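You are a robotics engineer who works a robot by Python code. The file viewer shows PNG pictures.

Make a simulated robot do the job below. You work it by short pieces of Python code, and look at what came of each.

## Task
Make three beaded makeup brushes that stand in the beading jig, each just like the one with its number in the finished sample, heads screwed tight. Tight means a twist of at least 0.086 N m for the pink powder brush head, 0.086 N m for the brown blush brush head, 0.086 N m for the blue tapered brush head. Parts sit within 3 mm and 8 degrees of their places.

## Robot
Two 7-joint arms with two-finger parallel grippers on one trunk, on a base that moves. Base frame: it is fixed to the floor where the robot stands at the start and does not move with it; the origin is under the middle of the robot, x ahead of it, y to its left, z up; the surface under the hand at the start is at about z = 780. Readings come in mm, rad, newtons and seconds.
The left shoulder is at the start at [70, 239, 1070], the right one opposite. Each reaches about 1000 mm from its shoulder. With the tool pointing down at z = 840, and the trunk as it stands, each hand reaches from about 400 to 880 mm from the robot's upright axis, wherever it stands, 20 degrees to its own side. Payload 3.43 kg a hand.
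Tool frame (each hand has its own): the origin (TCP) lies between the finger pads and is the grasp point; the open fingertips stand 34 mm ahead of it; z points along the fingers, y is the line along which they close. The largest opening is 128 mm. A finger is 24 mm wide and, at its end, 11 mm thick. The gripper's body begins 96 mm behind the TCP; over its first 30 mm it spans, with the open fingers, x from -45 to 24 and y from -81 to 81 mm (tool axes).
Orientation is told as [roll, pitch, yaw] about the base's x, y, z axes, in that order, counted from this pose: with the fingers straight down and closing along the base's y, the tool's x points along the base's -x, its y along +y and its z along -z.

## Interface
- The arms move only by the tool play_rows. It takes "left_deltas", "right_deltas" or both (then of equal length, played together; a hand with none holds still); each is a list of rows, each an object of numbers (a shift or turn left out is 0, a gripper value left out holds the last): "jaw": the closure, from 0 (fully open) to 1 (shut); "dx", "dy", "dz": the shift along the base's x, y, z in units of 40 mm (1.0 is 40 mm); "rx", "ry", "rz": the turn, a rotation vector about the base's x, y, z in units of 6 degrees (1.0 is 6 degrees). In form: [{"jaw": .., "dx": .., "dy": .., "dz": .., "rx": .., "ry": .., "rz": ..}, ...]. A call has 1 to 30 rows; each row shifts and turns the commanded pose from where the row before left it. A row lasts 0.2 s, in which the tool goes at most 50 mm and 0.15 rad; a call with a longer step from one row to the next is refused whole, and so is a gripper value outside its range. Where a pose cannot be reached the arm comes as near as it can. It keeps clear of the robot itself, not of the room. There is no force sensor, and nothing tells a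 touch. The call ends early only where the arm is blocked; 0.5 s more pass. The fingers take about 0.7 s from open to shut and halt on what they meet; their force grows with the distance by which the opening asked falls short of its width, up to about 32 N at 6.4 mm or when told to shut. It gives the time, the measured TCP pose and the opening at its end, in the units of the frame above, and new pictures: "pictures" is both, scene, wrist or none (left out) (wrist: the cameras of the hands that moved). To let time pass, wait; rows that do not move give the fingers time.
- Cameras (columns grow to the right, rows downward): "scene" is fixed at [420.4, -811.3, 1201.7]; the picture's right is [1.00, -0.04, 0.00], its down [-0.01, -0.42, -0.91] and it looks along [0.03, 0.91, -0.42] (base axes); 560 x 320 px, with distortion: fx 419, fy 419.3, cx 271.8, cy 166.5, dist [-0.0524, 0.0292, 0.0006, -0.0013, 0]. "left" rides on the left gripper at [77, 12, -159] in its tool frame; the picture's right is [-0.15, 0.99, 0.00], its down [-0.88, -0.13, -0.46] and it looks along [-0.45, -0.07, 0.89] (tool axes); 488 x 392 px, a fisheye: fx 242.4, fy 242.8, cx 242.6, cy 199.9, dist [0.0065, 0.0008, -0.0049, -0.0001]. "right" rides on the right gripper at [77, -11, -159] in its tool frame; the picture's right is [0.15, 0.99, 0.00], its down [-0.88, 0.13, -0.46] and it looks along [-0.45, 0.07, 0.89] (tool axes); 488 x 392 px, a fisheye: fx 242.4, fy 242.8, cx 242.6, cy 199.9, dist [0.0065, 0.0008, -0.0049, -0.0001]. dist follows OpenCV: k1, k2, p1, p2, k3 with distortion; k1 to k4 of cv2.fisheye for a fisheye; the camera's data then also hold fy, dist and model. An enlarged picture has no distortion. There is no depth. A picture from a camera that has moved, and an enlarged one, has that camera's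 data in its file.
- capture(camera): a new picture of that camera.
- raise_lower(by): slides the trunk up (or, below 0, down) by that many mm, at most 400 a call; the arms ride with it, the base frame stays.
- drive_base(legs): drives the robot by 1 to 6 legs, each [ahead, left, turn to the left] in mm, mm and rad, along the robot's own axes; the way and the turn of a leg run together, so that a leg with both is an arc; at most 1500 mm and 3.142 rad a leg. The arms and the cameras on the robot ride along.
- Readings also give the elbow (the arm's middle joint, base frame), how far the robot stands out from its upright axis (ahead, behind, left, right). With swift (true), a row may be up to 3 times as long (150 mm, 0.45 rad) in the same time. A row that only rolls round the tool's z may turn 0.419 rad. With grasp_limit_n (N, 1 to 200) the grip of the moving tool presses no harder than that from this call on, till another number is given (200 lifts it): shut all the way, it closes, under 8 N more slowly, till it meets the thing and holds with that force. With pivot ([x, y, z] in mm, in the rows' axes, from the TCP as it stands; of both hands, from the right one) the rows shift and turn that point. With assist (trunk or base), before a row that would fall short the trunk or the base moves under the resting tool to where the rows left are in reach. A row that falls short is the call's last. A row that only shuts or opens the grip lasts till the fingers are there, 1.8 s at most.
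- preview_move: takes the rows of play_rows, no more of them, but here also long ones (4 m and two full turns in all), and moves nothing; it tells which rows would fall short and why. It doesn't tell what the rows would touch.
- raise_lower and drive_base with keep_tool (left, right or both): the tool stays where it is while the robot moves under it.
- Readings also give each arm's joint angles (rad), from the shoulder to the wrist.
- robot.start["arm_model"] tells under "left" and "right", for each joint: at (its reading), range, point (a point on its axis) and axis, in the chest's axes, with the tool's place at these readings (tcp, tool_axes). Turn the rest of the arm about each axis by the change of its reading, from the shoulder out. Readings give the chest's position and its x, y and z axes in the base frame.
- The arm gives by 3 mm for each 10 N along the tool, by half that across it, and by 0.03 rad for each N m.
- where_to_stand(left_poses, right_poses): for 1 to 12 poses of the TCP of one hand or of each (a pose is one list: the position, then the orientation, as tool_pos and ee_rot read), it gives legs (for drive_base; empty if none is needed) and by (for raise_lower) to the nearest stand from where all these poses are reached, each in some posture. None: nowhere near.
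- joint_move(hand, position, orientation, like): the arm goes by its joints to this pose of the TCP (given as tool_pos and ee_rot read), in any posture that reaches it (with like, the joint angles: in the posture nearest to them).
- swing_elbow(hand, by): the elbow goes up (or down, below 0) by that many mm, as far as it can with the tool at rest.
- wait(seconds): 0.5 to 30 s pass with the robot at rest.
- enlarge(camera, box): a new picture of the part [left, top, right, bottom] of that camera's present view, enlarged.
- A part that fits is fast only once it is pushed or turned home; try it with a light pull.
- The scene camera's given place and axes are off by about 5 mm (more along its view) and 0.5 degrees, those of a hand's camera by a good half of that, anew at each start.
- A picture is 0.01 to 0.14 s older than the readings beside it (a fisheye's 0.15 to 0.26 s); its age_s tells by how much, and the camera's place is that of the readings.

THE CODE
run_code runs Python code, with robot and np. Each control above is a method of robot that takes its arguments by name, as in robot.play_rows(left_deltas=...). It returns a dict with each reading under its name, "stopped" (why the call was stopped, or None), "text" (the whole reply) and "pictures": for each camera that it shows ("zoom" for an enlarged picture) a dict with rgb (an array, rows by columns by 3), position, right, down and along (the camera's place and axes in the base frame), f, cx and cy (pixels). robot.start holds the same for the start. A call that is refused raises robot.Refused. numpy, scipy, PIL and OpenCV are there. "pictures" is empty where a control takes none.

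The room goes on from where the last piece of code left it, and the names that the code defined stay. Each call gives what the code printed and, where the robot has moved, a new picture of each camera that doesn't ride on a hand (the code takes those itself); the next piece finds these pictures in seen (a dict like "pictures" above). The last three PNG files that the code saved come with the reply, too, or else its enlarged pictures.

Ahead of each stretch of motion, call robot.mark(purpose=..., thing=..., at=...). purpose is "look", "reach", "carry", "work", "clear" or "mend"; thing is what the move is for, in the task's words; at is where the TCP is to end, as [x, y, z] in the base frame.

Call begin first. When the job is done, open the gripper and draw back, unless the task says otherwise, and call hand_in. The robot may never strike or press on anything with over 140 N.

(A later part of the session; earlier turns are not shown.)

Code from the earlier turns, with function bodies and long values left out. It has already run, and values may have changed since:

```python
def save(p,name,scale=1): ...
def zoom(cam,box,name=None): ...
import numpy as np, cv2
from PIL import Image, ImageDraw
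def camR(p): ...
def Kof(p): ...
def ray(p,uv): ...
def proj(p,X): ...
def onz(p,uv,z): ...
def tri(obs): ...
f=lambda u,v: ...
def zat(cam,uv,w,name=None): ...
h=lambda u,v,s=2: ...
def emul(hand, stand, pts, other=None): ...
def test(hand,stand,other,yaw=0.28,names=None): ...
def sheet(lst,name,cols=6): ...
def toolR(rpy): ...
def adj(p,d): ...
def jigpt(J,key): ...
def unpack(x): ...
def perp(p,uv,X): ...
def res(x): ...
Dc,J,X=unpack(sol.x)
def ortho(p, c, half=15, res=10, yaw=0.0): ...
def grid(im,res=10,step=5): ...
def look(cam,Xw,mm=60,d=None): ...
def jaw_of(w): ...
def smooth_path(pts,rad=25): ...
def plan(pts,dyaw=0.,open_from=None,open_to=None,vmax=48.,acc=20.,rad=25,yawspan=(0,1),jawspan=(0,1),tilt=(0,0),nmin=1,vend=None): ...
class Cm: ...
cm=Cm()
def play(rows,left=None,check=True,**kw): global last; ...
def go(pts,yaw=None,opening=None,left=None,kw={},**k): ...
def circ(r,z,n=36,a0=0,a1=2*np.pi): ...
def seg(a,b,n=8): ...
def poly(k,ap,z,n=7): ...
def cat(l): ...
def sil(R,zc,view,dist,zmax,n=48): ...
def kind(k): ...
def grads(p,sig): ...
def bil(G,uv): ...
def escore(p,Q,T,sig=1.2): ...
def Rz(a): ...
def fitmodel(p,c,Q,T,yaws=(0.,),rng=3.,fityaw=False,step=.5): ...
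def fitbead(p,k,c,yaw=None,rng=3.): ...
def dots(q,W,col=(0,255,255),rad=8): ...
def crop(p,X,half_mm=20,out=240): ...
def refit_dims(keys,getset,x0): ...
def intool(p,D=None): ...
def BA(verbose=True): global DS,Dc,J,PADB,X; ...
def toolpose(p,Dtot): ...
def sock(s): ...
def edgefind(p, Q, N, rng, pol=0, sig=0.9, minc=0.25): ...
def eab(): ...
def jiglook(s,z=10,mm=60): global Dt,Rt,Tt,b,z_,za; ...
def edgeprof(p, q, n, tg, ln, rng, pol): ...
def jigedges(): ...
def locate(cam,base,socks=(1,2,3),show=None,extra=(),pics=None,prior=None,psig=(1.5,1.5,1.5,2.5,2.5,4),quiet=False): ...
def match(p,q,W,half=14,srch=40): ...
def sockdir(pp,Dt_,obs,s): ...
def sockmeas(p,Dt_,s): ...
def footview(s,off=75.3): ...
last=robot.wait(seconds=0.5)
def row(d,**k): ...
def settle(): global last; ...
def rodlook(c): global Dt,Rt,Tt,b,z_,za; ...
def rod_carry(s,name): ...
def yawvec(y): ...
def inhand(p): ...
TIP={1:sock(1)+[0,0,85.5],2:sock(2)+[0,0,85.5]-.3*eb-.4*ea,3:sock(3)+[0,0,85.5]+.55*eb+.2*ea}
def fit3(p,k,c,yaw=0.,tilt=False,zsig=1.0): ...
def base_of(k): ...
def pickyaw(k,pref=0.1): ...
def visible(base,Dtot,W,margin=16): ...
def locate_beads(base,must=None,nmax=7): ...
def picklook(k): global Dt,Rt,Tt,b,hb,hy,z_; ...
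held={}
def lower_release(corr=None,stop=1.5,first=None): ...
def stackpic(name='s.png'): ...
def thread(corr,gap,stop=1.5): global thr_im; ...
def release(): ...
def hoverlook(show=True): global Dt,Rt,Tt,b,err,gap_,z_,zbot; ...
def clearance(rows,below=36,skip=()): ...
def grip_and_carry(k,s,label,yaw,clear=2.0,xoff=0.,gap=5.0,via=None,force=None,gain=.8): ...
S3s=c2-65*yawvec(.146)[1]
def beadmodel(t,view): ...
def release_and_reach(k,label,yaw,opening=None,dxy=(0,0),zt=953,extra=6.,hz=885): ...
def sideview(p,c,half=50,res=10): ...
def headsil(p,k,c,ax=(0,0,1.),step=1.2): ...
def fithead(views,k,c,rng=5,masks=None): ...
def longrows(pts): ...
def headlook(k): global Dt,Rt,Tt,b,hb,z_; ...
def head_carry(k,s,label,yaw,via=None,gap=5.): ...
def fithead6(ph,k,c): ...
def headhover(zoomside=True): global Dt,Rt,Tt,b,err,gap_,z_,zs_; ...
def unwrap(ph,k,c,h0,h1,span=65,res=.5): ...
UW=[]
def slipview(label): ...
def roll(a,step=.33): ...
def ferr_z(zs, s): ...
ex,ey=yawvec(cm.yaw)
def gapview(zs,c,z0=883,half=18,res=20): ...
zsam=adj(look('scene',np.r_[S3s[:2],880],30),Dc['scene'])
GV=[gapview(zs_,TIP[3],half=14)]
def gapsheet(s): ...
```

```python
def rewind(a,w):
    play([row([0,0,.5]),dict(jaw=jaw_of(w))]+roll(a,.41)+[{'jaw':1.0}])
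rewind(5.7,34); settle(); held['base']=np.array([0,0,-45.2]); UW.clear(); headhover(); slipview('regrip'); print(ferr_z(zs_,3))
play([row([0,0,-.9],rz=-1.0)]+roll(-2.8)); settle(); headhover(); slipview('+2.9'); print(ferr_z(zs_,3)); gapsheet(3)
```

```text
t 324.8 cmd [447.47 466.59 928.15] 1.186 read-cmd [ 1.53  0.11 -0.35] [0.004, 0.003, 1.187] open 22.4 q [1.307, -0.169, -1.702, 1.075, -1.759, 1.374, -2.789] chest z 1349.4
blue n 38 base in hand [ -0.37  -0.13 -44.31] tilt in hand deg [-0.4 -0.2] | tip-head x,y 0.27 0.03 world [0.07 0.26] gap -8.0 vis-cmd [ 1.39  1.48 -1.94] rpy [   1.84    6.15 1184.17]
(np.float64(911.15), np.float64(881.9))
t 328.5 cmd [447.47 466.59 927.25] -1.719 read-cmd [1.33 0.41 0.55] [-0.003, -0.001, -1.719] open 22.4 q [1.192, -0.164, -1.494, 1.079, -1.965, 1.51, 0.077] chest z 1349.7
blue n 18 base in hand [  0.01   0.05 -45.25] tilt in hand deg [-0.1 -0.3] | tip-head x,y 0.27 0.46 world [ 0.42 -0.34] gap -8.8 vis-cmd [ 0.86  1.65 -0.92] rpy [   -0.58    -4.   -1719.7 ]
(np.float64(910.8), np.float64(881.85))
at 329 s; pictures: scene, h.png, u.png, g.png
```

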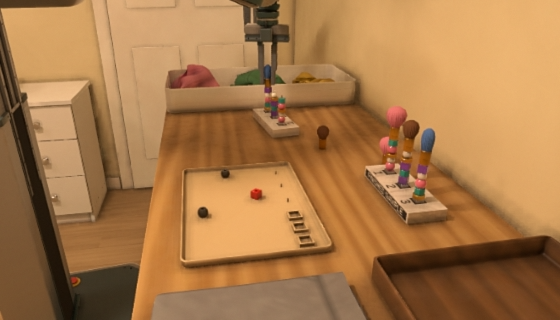

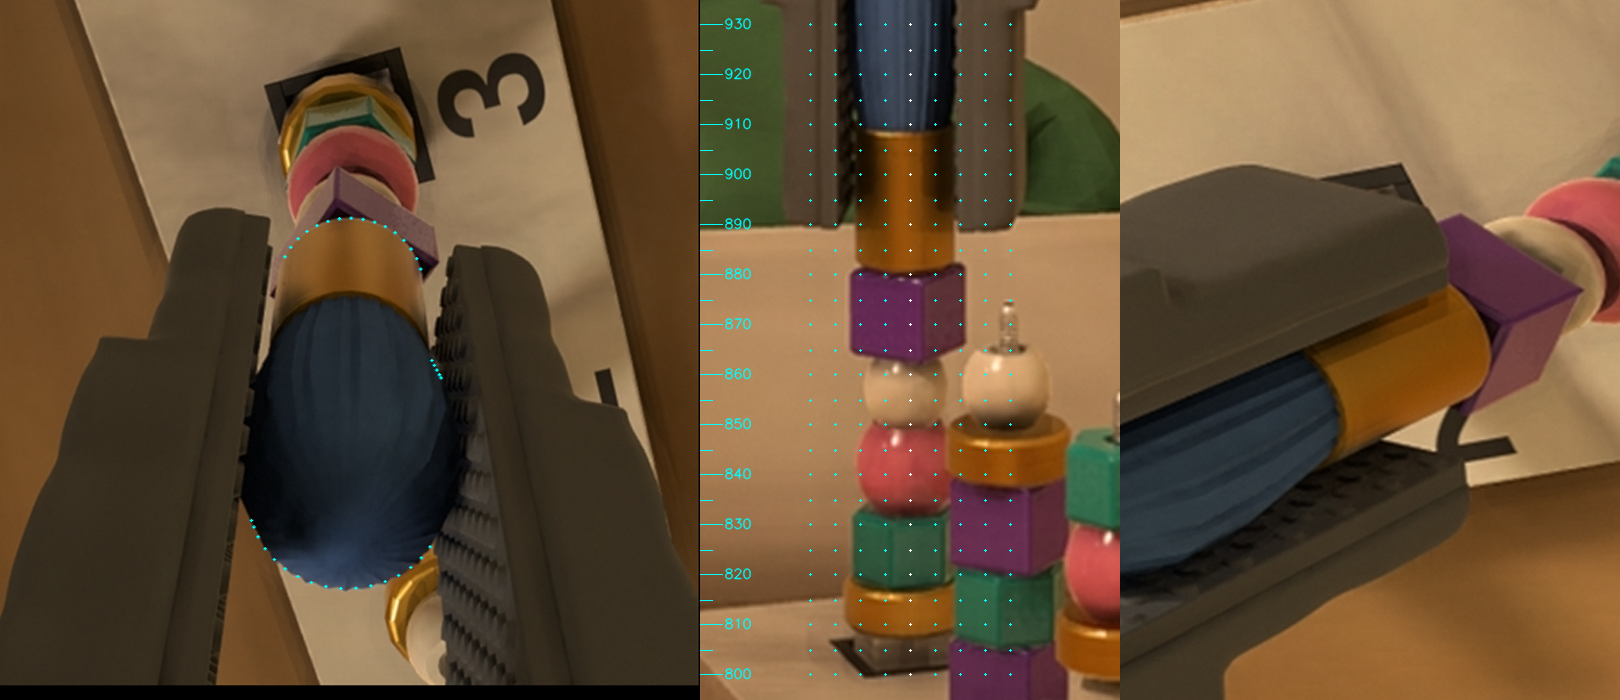

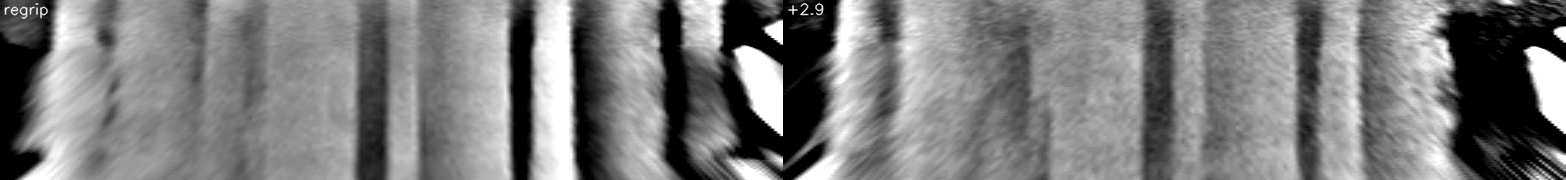

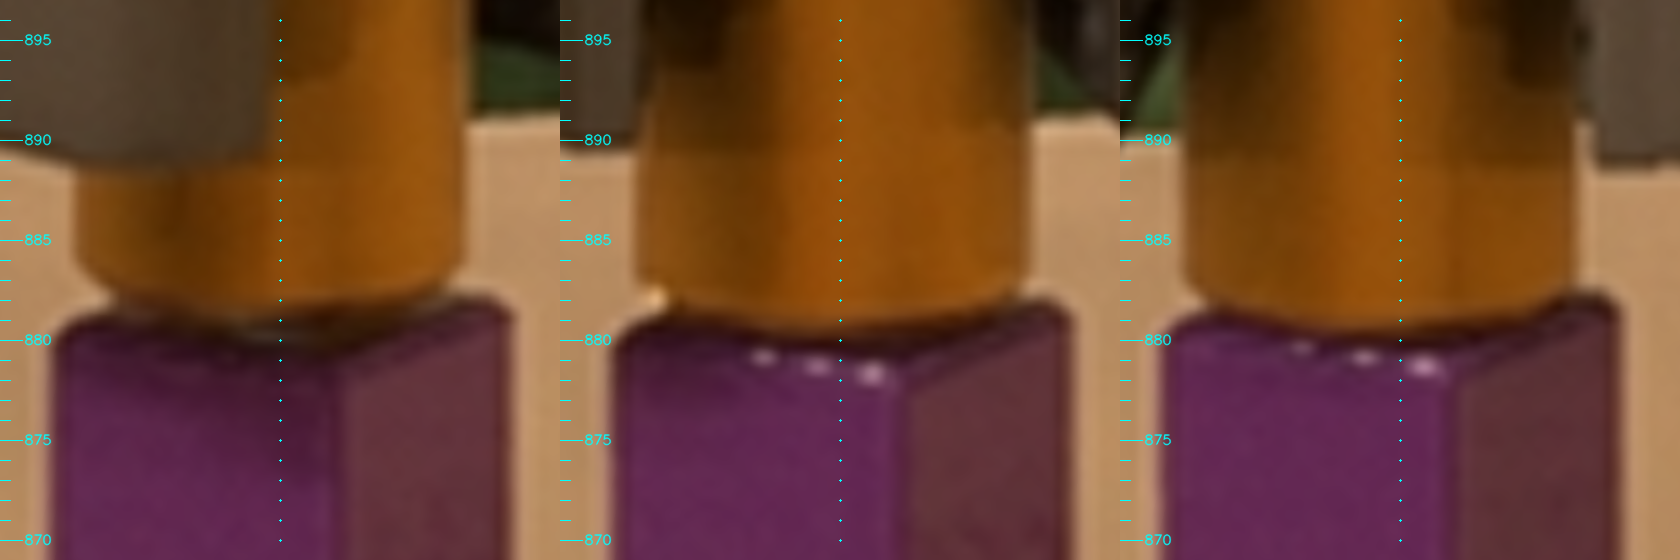

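```python
play([row([0,0,-.6],rz=-1.0)]+roll(-1.4,.25)); settle(); headhover(); slipview('+4.4'); print(ferr_z(zs_,3)); gapsheet(3)
```

```text
t 331.5 cmd [447.47 466.59 926.65] -3.224 read-cmd [0.83 0.81 0.25] [-0.001, -0.001, 3.06] open 22.4 q [1.094, -0.176, -1.325, 1.082, -2.14, 1.614, 1.527] chest z 1350.2
blue n 38 base in hand [ -0.07  -0.05 -44.53] tilt in hand deg [-0.5 -0.3] | tip-head x,y 0.25 0.2 world [-0.27 -0.18] gap -7.1 vis-cmd [1.48 1.4  0.65] rpy [   3.41   -0.11 3057.73]
(np.float64(922.0), np.float64(891.5))
at 332 s; pictures: scene, h.png, u.png, g.png
```

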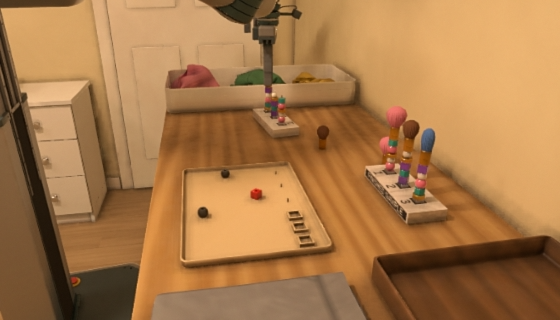

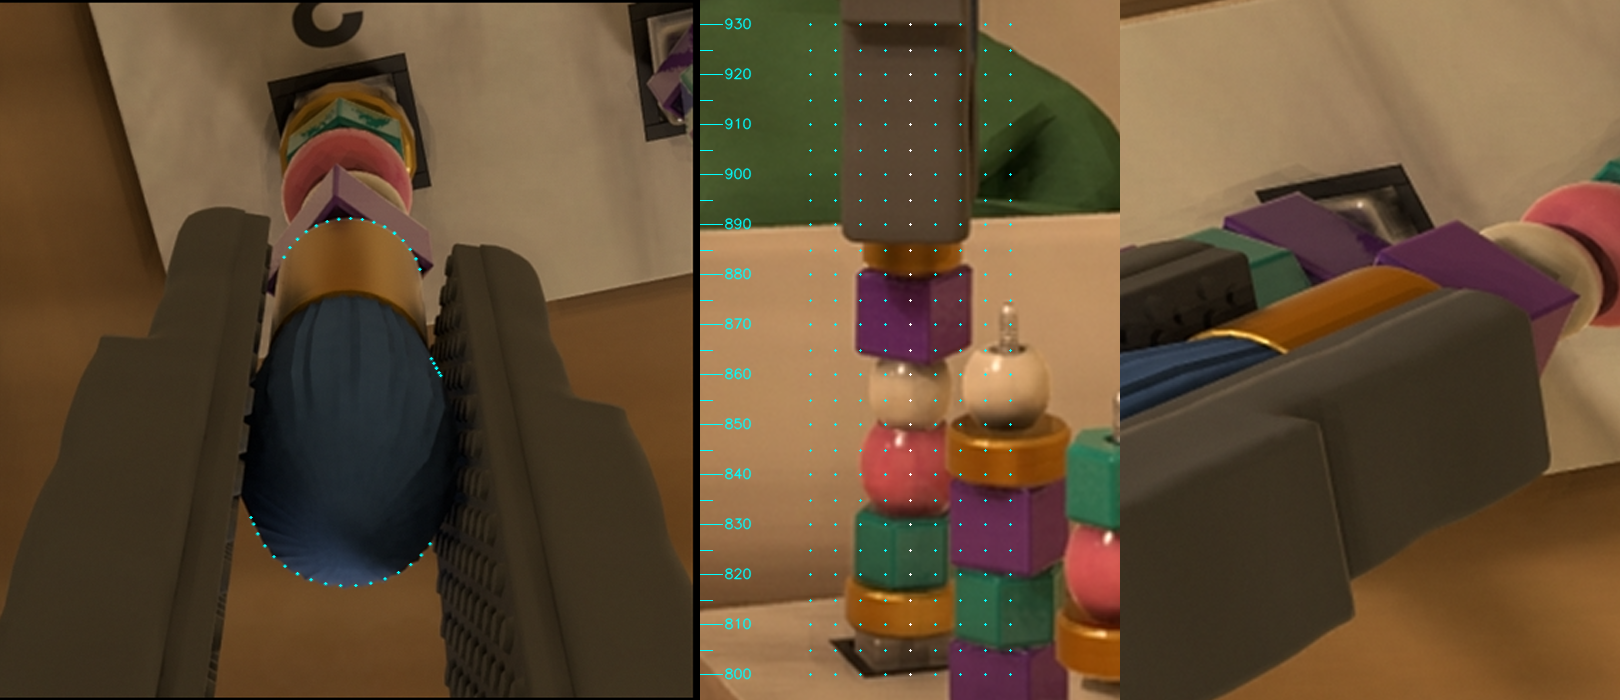

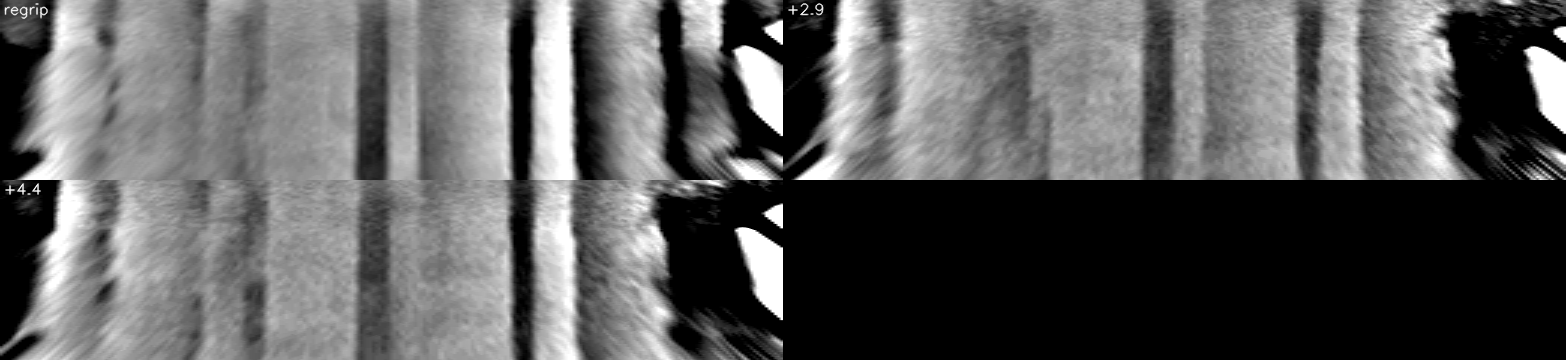

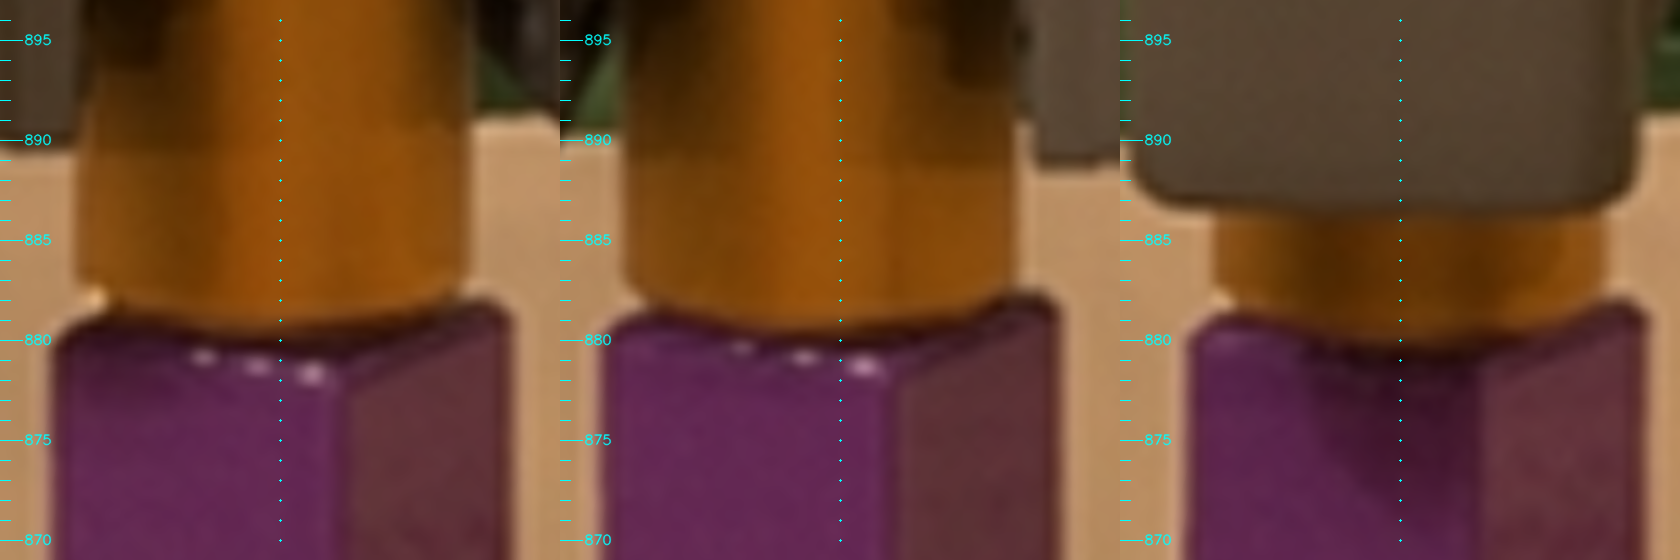

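```python
play(roll(-1.35,.22)); settle(); headhover(); slipview('+5.75'); print(ferr_z(zs_,3)); gapsheet(3)
```

```text
t 334.1 cmd [447.47 466.59 926.65] -4.574 read-cmd [ 0.53  0.71 -0.05] [-0.002, 0.002, 1.71] open 22.3 q [0.986, -0.215, -1.124, 1.082, -2.353, 1.726, 2.787] chest z 1349.9
blue n 32 base in hand [ -0.22   0.04 -44.52] tilt in hand deg [-0.3 -0.4] | tip-head x,y 0.6 -0.16 world [0.07 0.61] gap -8.9 vis-cmd [ 1.25  0.82 -1.19] rpy [   1.2     1.67 1709.31]
(np.float64(909.75), np.float64(882.3))
at 335 s; pictures: scene, h.png, u.png, g.png
```

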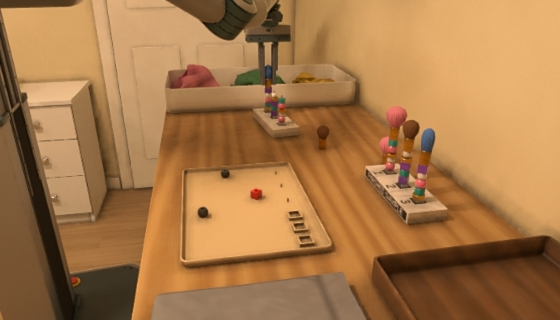

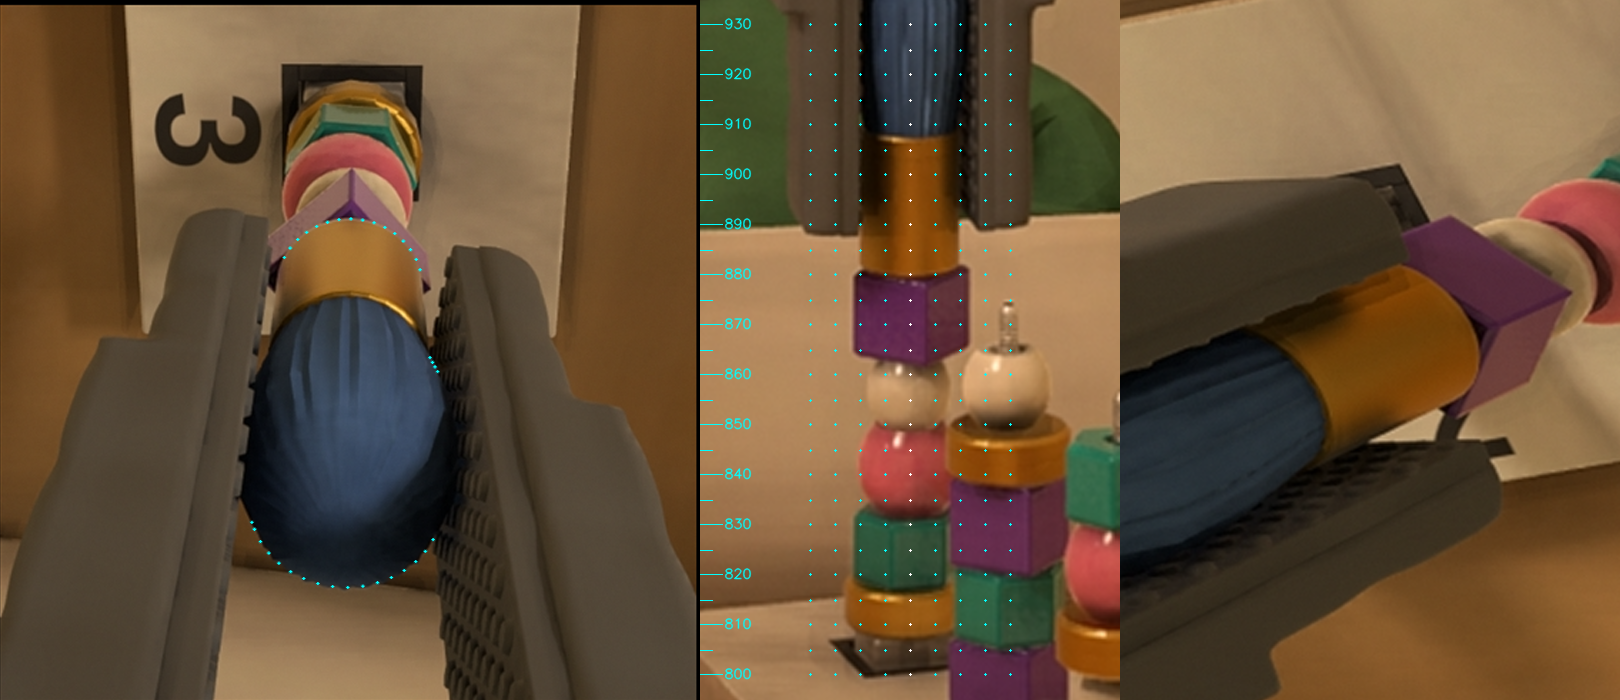

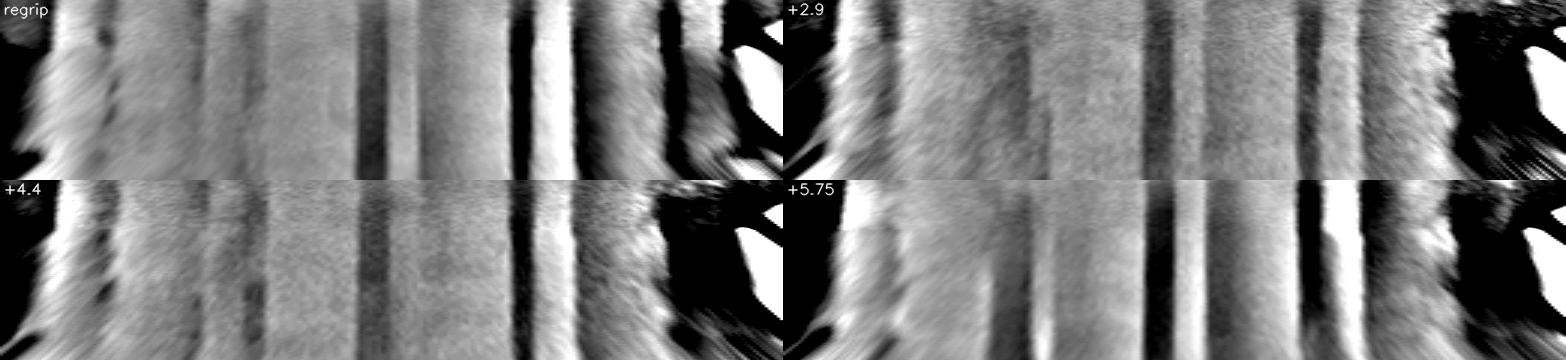

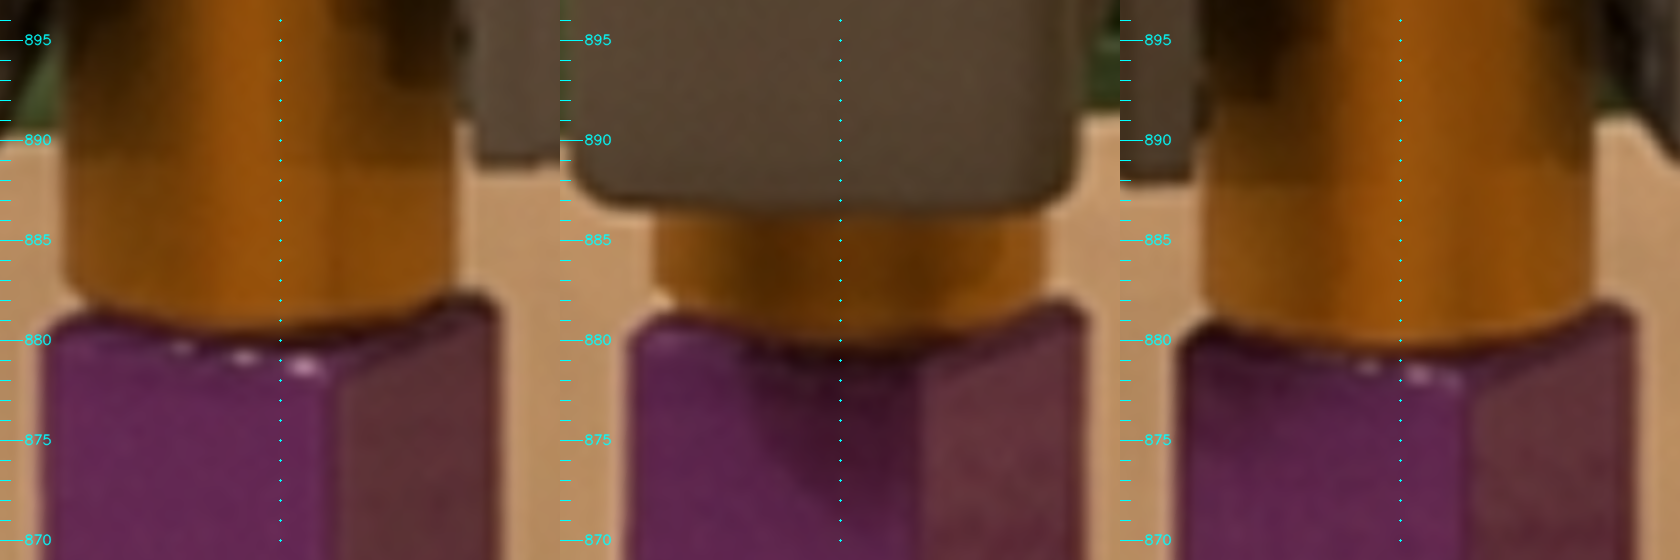

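```python
rewind(5.75,34); settle(); held['base']=np.array([0,0,-44.6]); UW.clear(); headhover(); slipview('regrip'); print(ferr_z(zs_,3))
play([row([0,0,-.7],rz=-1.0)]+roll(-1.0,.2)); settle(); headhover(); slipview('+1.1'); print(ferr_z(zs_,3)); gapsheet(3)
```

```text
t 340.9 cmd [447.47 466.59 927.15] 1.176 read-cmd [ 0.63  1.11 -0.35] [0.007, 0.003, 1.177] open 22.3 q [1.309, -0.168, -1.712, 1.072, -1.751, 1.36, -2.784] chest z 1351.0
blue n 39 base in hand [ -0.54  -0.45 -43.9 ] tilt in hand deg [-0.4  0.5] | tip-head x,y 0.51 0.41 world [-0.18  0.62] gap -8.4 vis-cmd [ 1.59  1.1  -1.76] rpy [   7.9     1.61 1177.02]
(np.float64(909.85), np.float64(882.45))
t 343.4 cmd [447.47 466.59 926.45] 0.072 read-cmd [ 0.23  0.61 -0.05] [0.003, 0.005, 0.071] open 22.3 q [1.276, -0.162, -1.648, 1.082, -1.815, 1.407, -1.679] chest z 1349.6
blue n 42 base in hand [ -0.03  -0.27 -44.61] tilt in hand deg [-0.6  0.4] | tip-head x,y 0.55 0.29 world [0.53 0.33] gap -9.2 vis-cmd [ 0.96  0.98 -1.18] rpy [ 2.06  4.43 71.82]
(np.float64(922.0), np.float64(891.55))
at 344 s; pictures: scene, h.png, u.png, g.png
```

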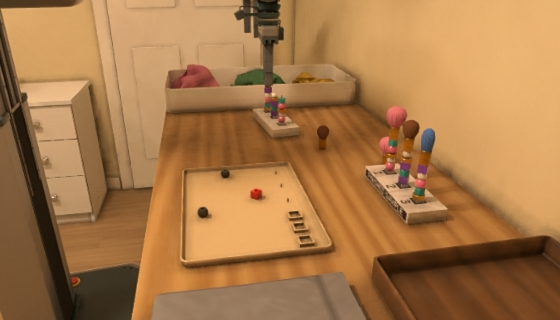

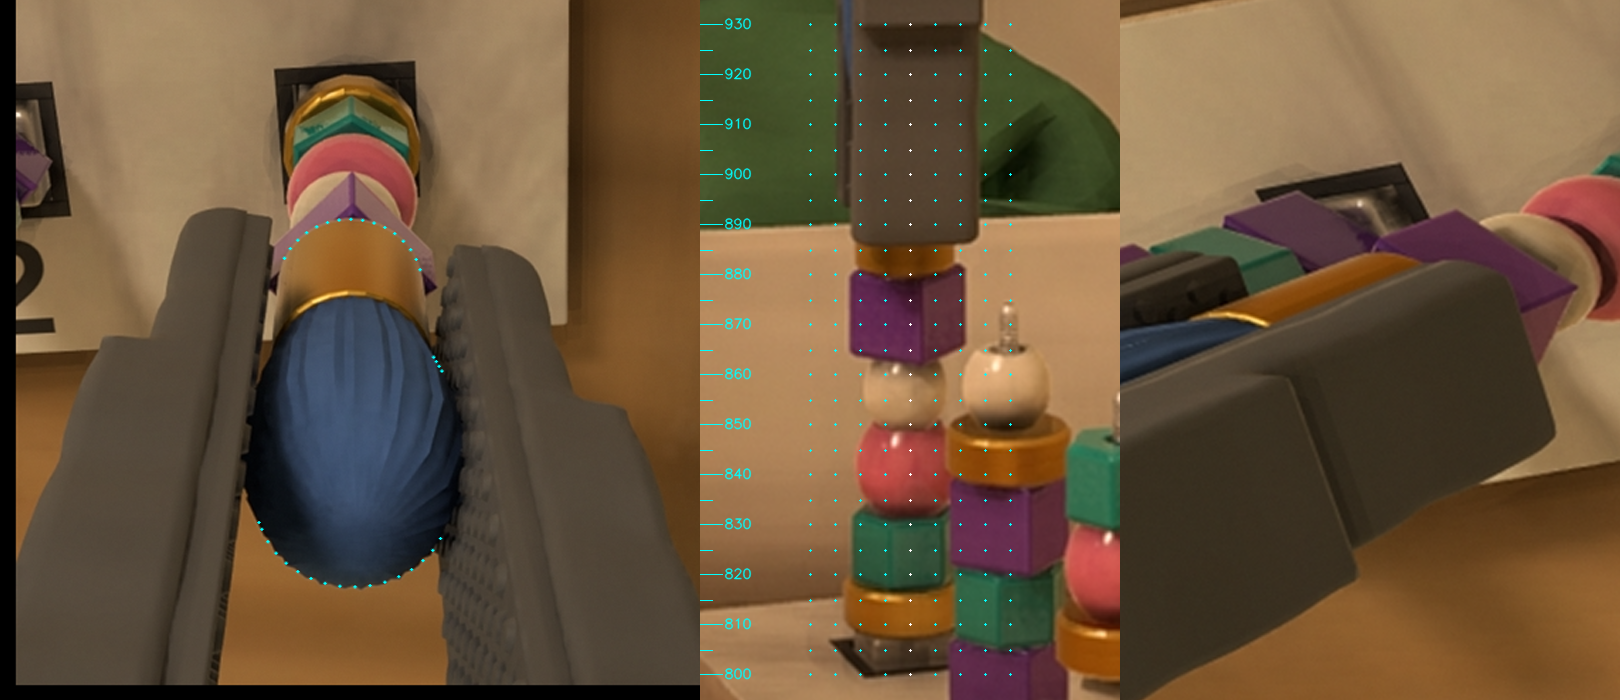

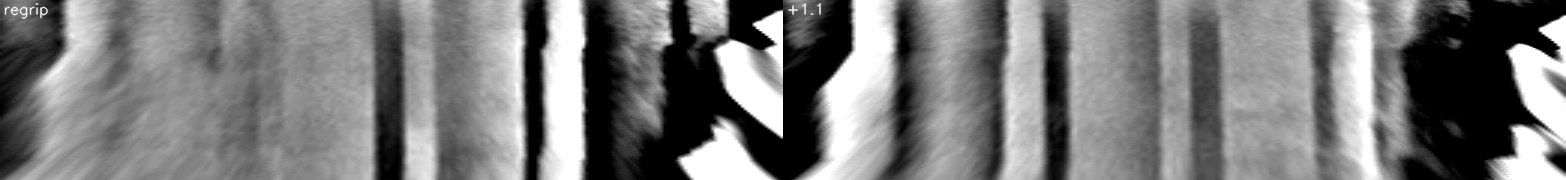

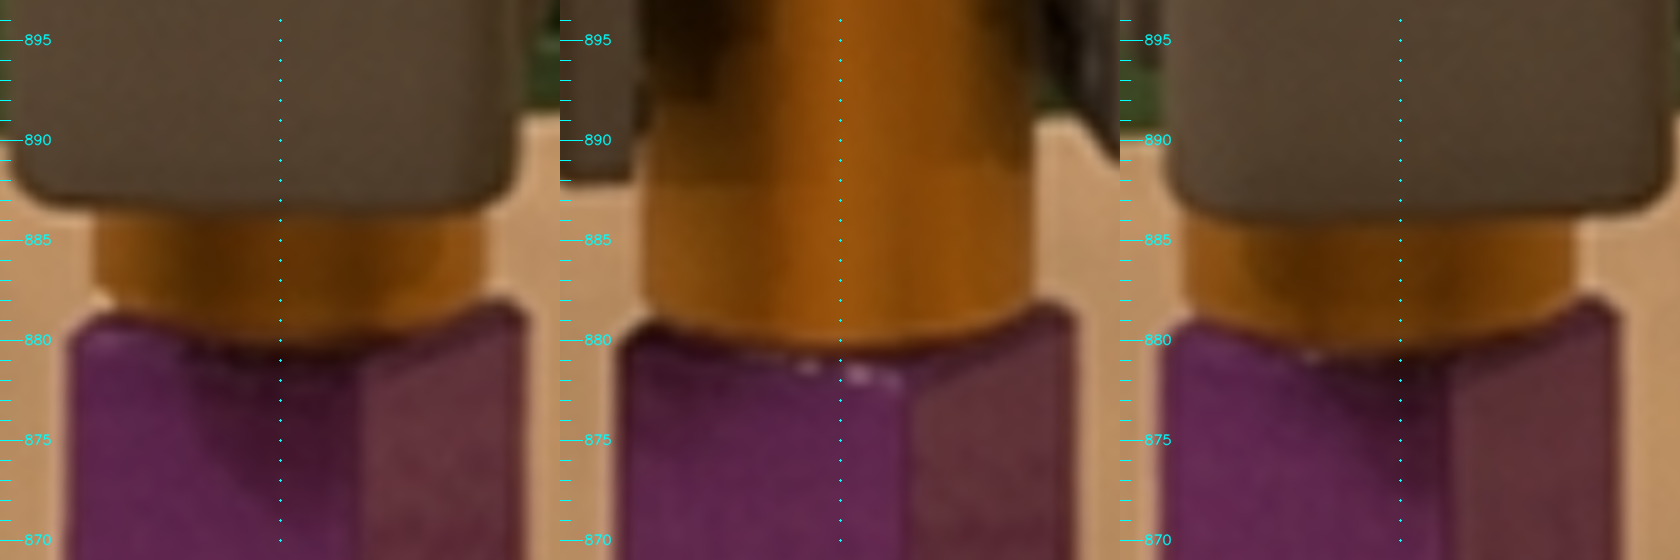

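```python
play(roll(-1.0,.2)); settle(); headhover(); slipview('+2.1'); gapsheet(3)
```

```text
t 345.8 cmd [447.47 466.59 926.45] -0.928 read-cmd [ 0.43  0.31 -0.15] [0.002, 0.001, -0.927] open 22.3 q [1.227, -0.159, -1.566, 1.086, -1.902, 1.459, -0.695] chest z 1351.6
blue n 16 base in hand [ -0.04  -0.23 -45.33] tilt in hand deg [-0.1  0.4] | tip-head x,y 0.02 0.59 world [0.49 0.33] gap -9.3 vis-cmd [ 0.89  0.71 -0.61] rpy [   4.19    1.9  -926.42]
at 346 s; pictures: scene, h.png, u.png, g.png
```

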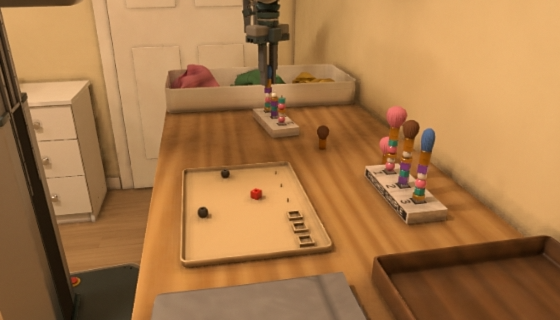

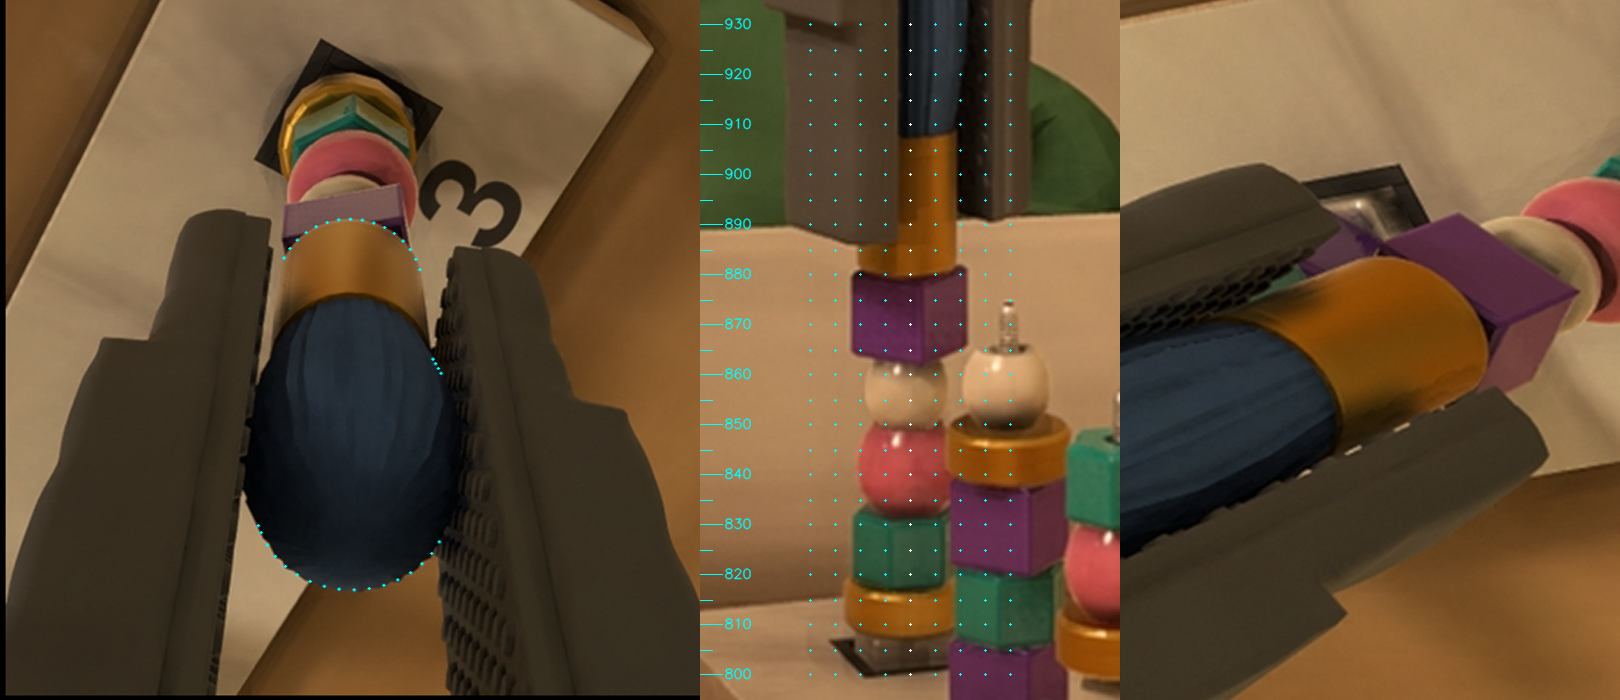

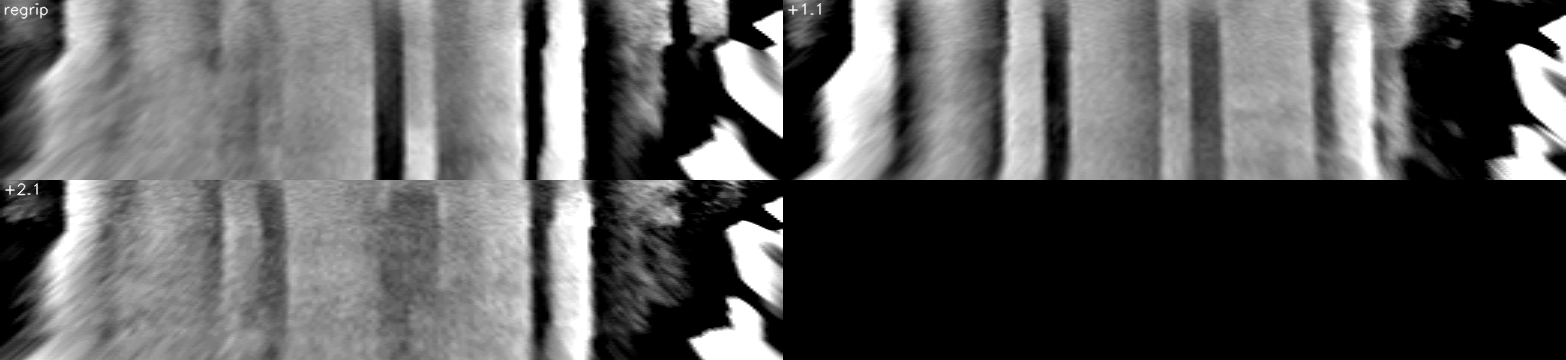

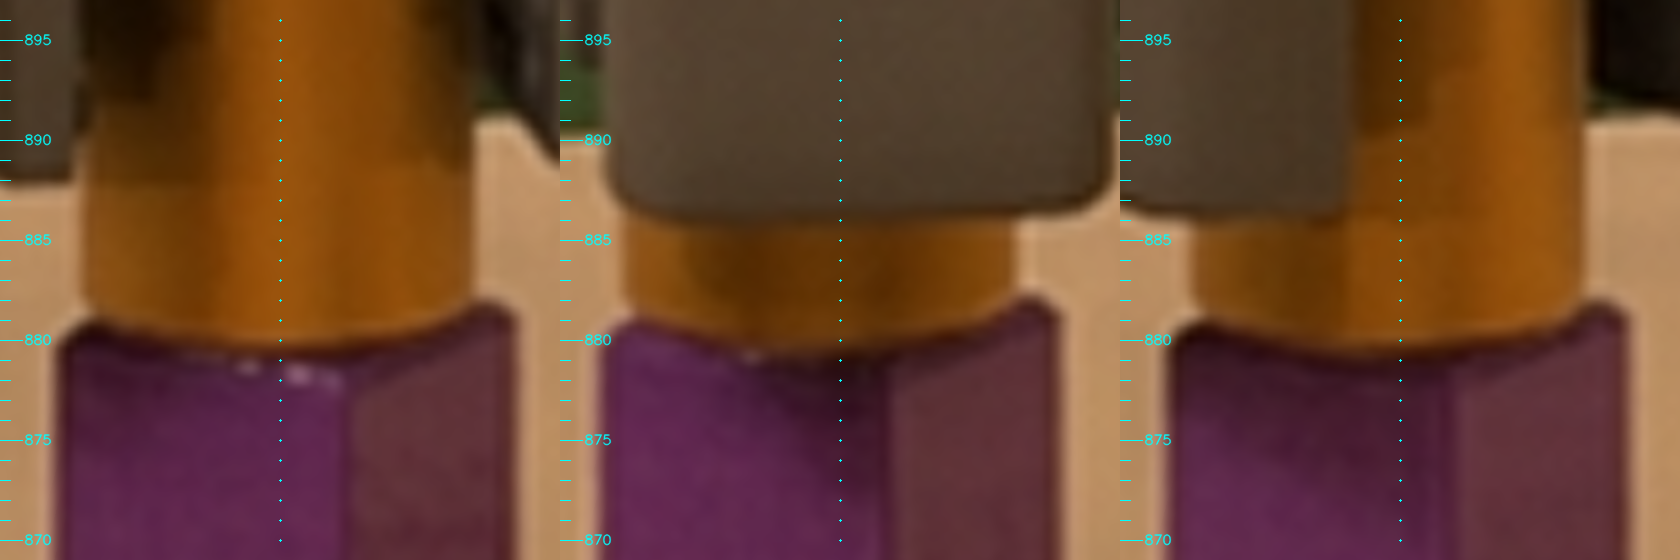

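```python
play(roll(-.7,.18)); settle(); headhover(); slipview('+2.8'); gapsheet(3)
```

```text
t 348.2 cmd [447.47 466.59 926.45] -1.628 read-cmd [ 1.43 -0.29 -0.25] [0.003, -0.002, -1.623] open 22.3 q [1.199, -0.164, -1.517, 1.079, -1.955, 1.494, -0.014] chest z 1351.7
blue n 22 base in hand [ -0.39  -0.52 -44.65] tilt in hand deg [-0.5  0.5] | tip-head x,y 0.69 0.08 world [ 0.04 -0.7 ] gap -8.5 vis-cmd [ 1.66  1.49 -0.42] rpy [    1.61    -1.83 -1625.36]
at 349 s; pictures: scene, h.png, u.png, g.png
```

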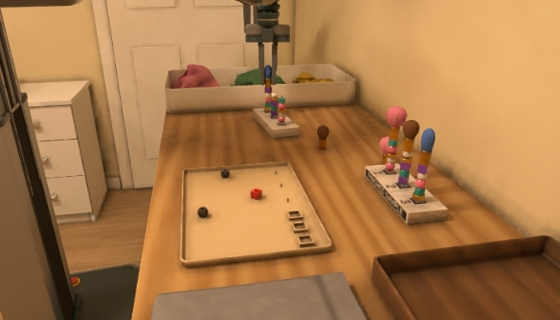

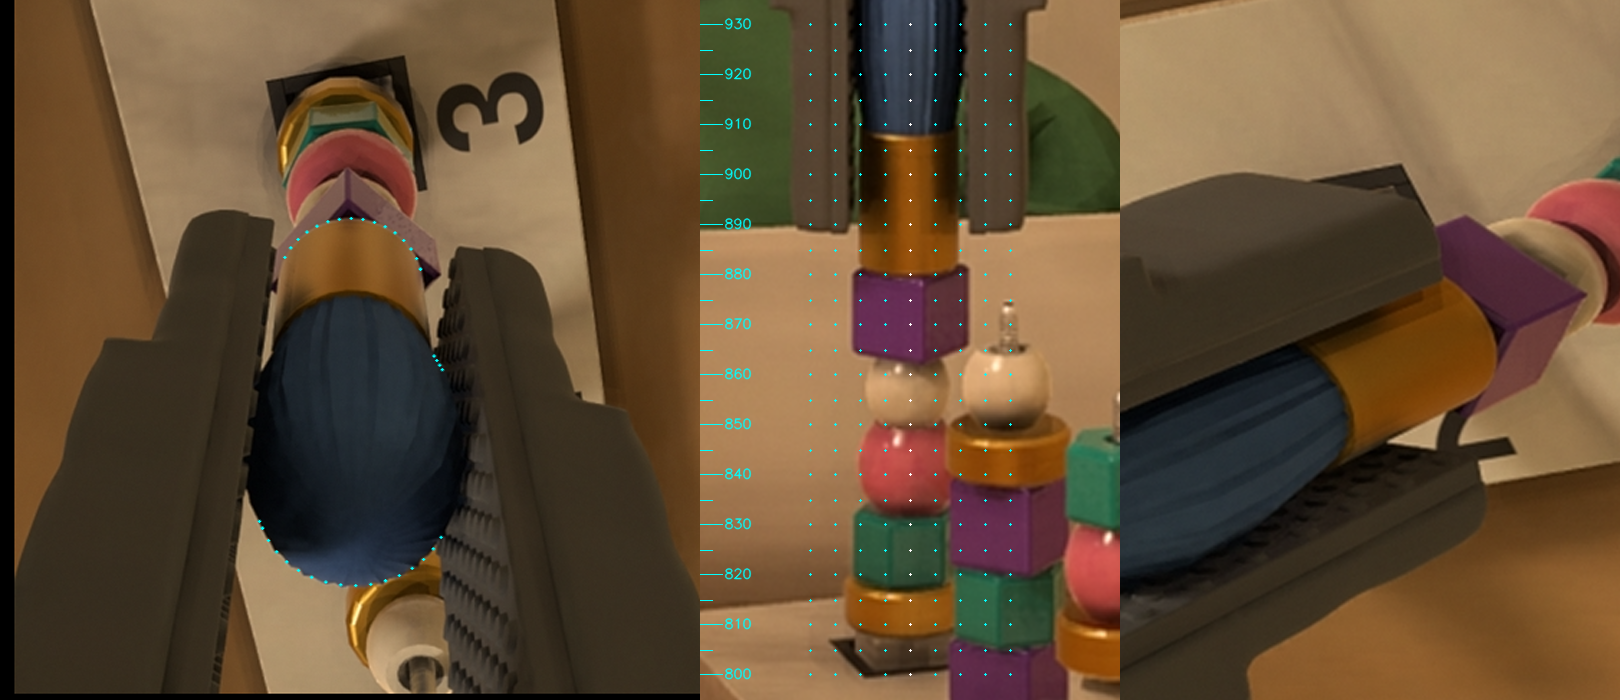

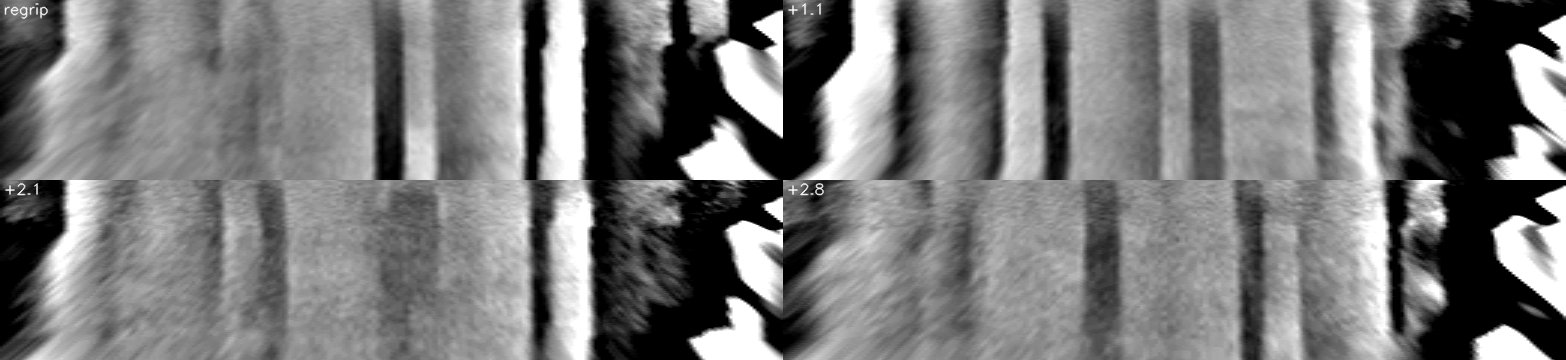

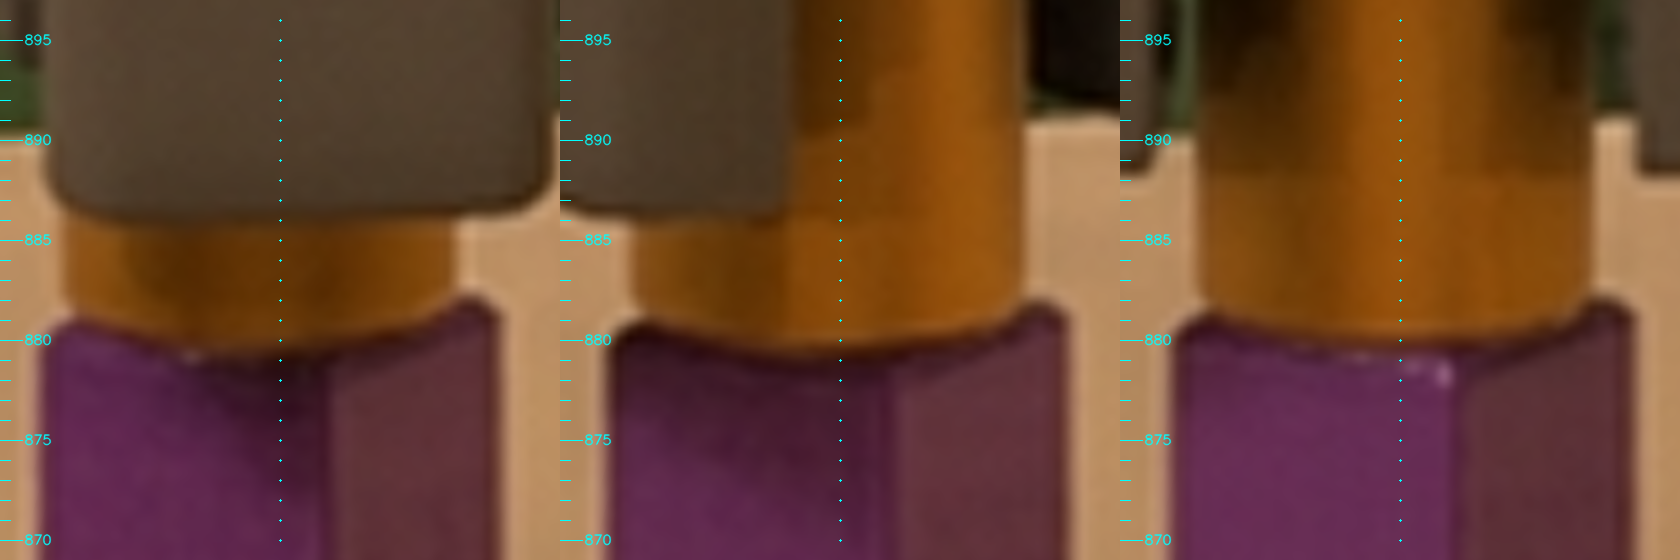

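```python
def jigshot():
    b_=robot.capture(camera='right')['pictures']['right']; return b_,{s:look('right',sock(s),92,b_) for s in (1,2,3)}
def relyaw(A_,B_):
    # rotation of the camera between two stops, from tracking jig and table features
    (ba,pa),(bb,pb)=A_,B_; Da,_,_=locate('right',ba,pics=pa,quiet=True); prs=[]
    for s in pa:
        qa=adj(pa[s],Da); qb=dict(pb[s]); 
        for key in ('position','right','down','along'): qb[key]=qa[key]
        ea_,eb_=eab(); E=[e for e in jigedges() if e[0]==s]
        for u in (-24,-12,0,12,24): E.append((s,sock(s)-eb_*J[7]+ea_*u,-eb_,ea_,-1,11.))
        for e in E:
            qa.pop('gray',None); qb.pop('gray',None); oa=edgeprof(qa,e[1],e[2],e[3],e[5],1.,e[4]); ob=edgeprof(qb,e[1],e[2],e[3],e[5],2.,e[4])
            if oa and ob and oa[1]>12 and abs(ob[1]/oa[1]-1)<.25: prs.append((e[1]+oa[0]*e[2],e[2],ob[0]-oa[0]))
    c=TIP[held['s']]; M=np.array([[n[0],n[1],np.cross(q-c,n)[2]/1000,((q-ba['position'])@n)/300,((q-ba['position'])@n)*(q-c)[0]/3e5,((q-ba['position'])@n)*(q-c)[1]/3e5] for q,n,d in prs]); d=np.array([p_[2] for p_ in prs]); w=np.ones(len(d))
    for it in range(8):
        x=np.linalg.solve((M*w[:,None]).T@M/.02**2+np.diag([.1,.1,.001,1,.25,.25]),(M*w[:,None]).T@d/.02**2); w=1/(1+((M@x-d)/.04)**2)
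    print('n',len(d),'med',np.median(abs(M@x-d)).round(3),'hand yaw change mrad',(-x[2]).round(2),x)
    return -x[2]
play([{'jaw':1.0}]+roll(-.5,.14),grasp_limit_n=18); settle(); headhover(); slipview('+3.3 18N'); gapsheet(3); SA=jigshot(); print(last['right_ee_rot'],last['right_joint angles'])
robot.mark(purpose='clear',thing='blue tapered brush head',at=list(cm.p))
play([dict(jaw=jaw_of(36))]); settle(); SB=jigshot(); print(last['right_ee_rot'],last['right_joint angles']); relyaw(SA,SB)
headhover(); slipview('open')
```

```text
t 350.4 cmd [447.47 466.59 926.45] -2.128 read-cmd [ 1.23 -0.59 -0.35] [0.002, 0.002, -2.118] open 22.3 q [1.175, -0.164, -1.475, 1.082, -1.995, 1.52, 0.471] chest z 1351.6
blue n 29 base in hand [  0.12  -0.36 -44.68] tilt in hand deg [-0.1  0.3] | tip-head x,y 0.06 0.36 world [ 0.28 -0.24] gap -8.1 vis-cmd [ 1.27  1.33 -0.03] rpy [    2.53     0.12 -2118.9 ]
[0.001, 0.002, -2.119] [1.175, -0.162, -1.475, 1.082, -1.995, 1.52, 0.473]
t 351.5 cmd [447.47 466.59 926.45] -2.128 read-cmd [ 1.43  0.01 -0.65] [0.002, 0.002, -2.128] open 36.4 q [1.175, -0.166, -1.475, 1.079, -1.995, 1.52, 0.478] chest z 1351.6
[0.002, 0.001, -2.128] [1.175, -0.166, -1.475, 1.08, -1.997, 1.522, 0.48]
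n 24 med 0.011 hand yaw change mrad -9.5 [ 0.2  -0.44  9.5  -0.11  0.87  0.37]
blue n 23 base in hand [  0.8   -0.24 -44.15] tilt in hand deg [0.  0.1] | tip-head x,y -0.35 0.64 world [ 0.72 -0.04] gap -7.7 vis-cmd [ 1.09  1.81 -0.16] rpy [    2.64    -0.76 -2128.26]
at 352 s; pictures: scene, g.png, h.png, u.png
```

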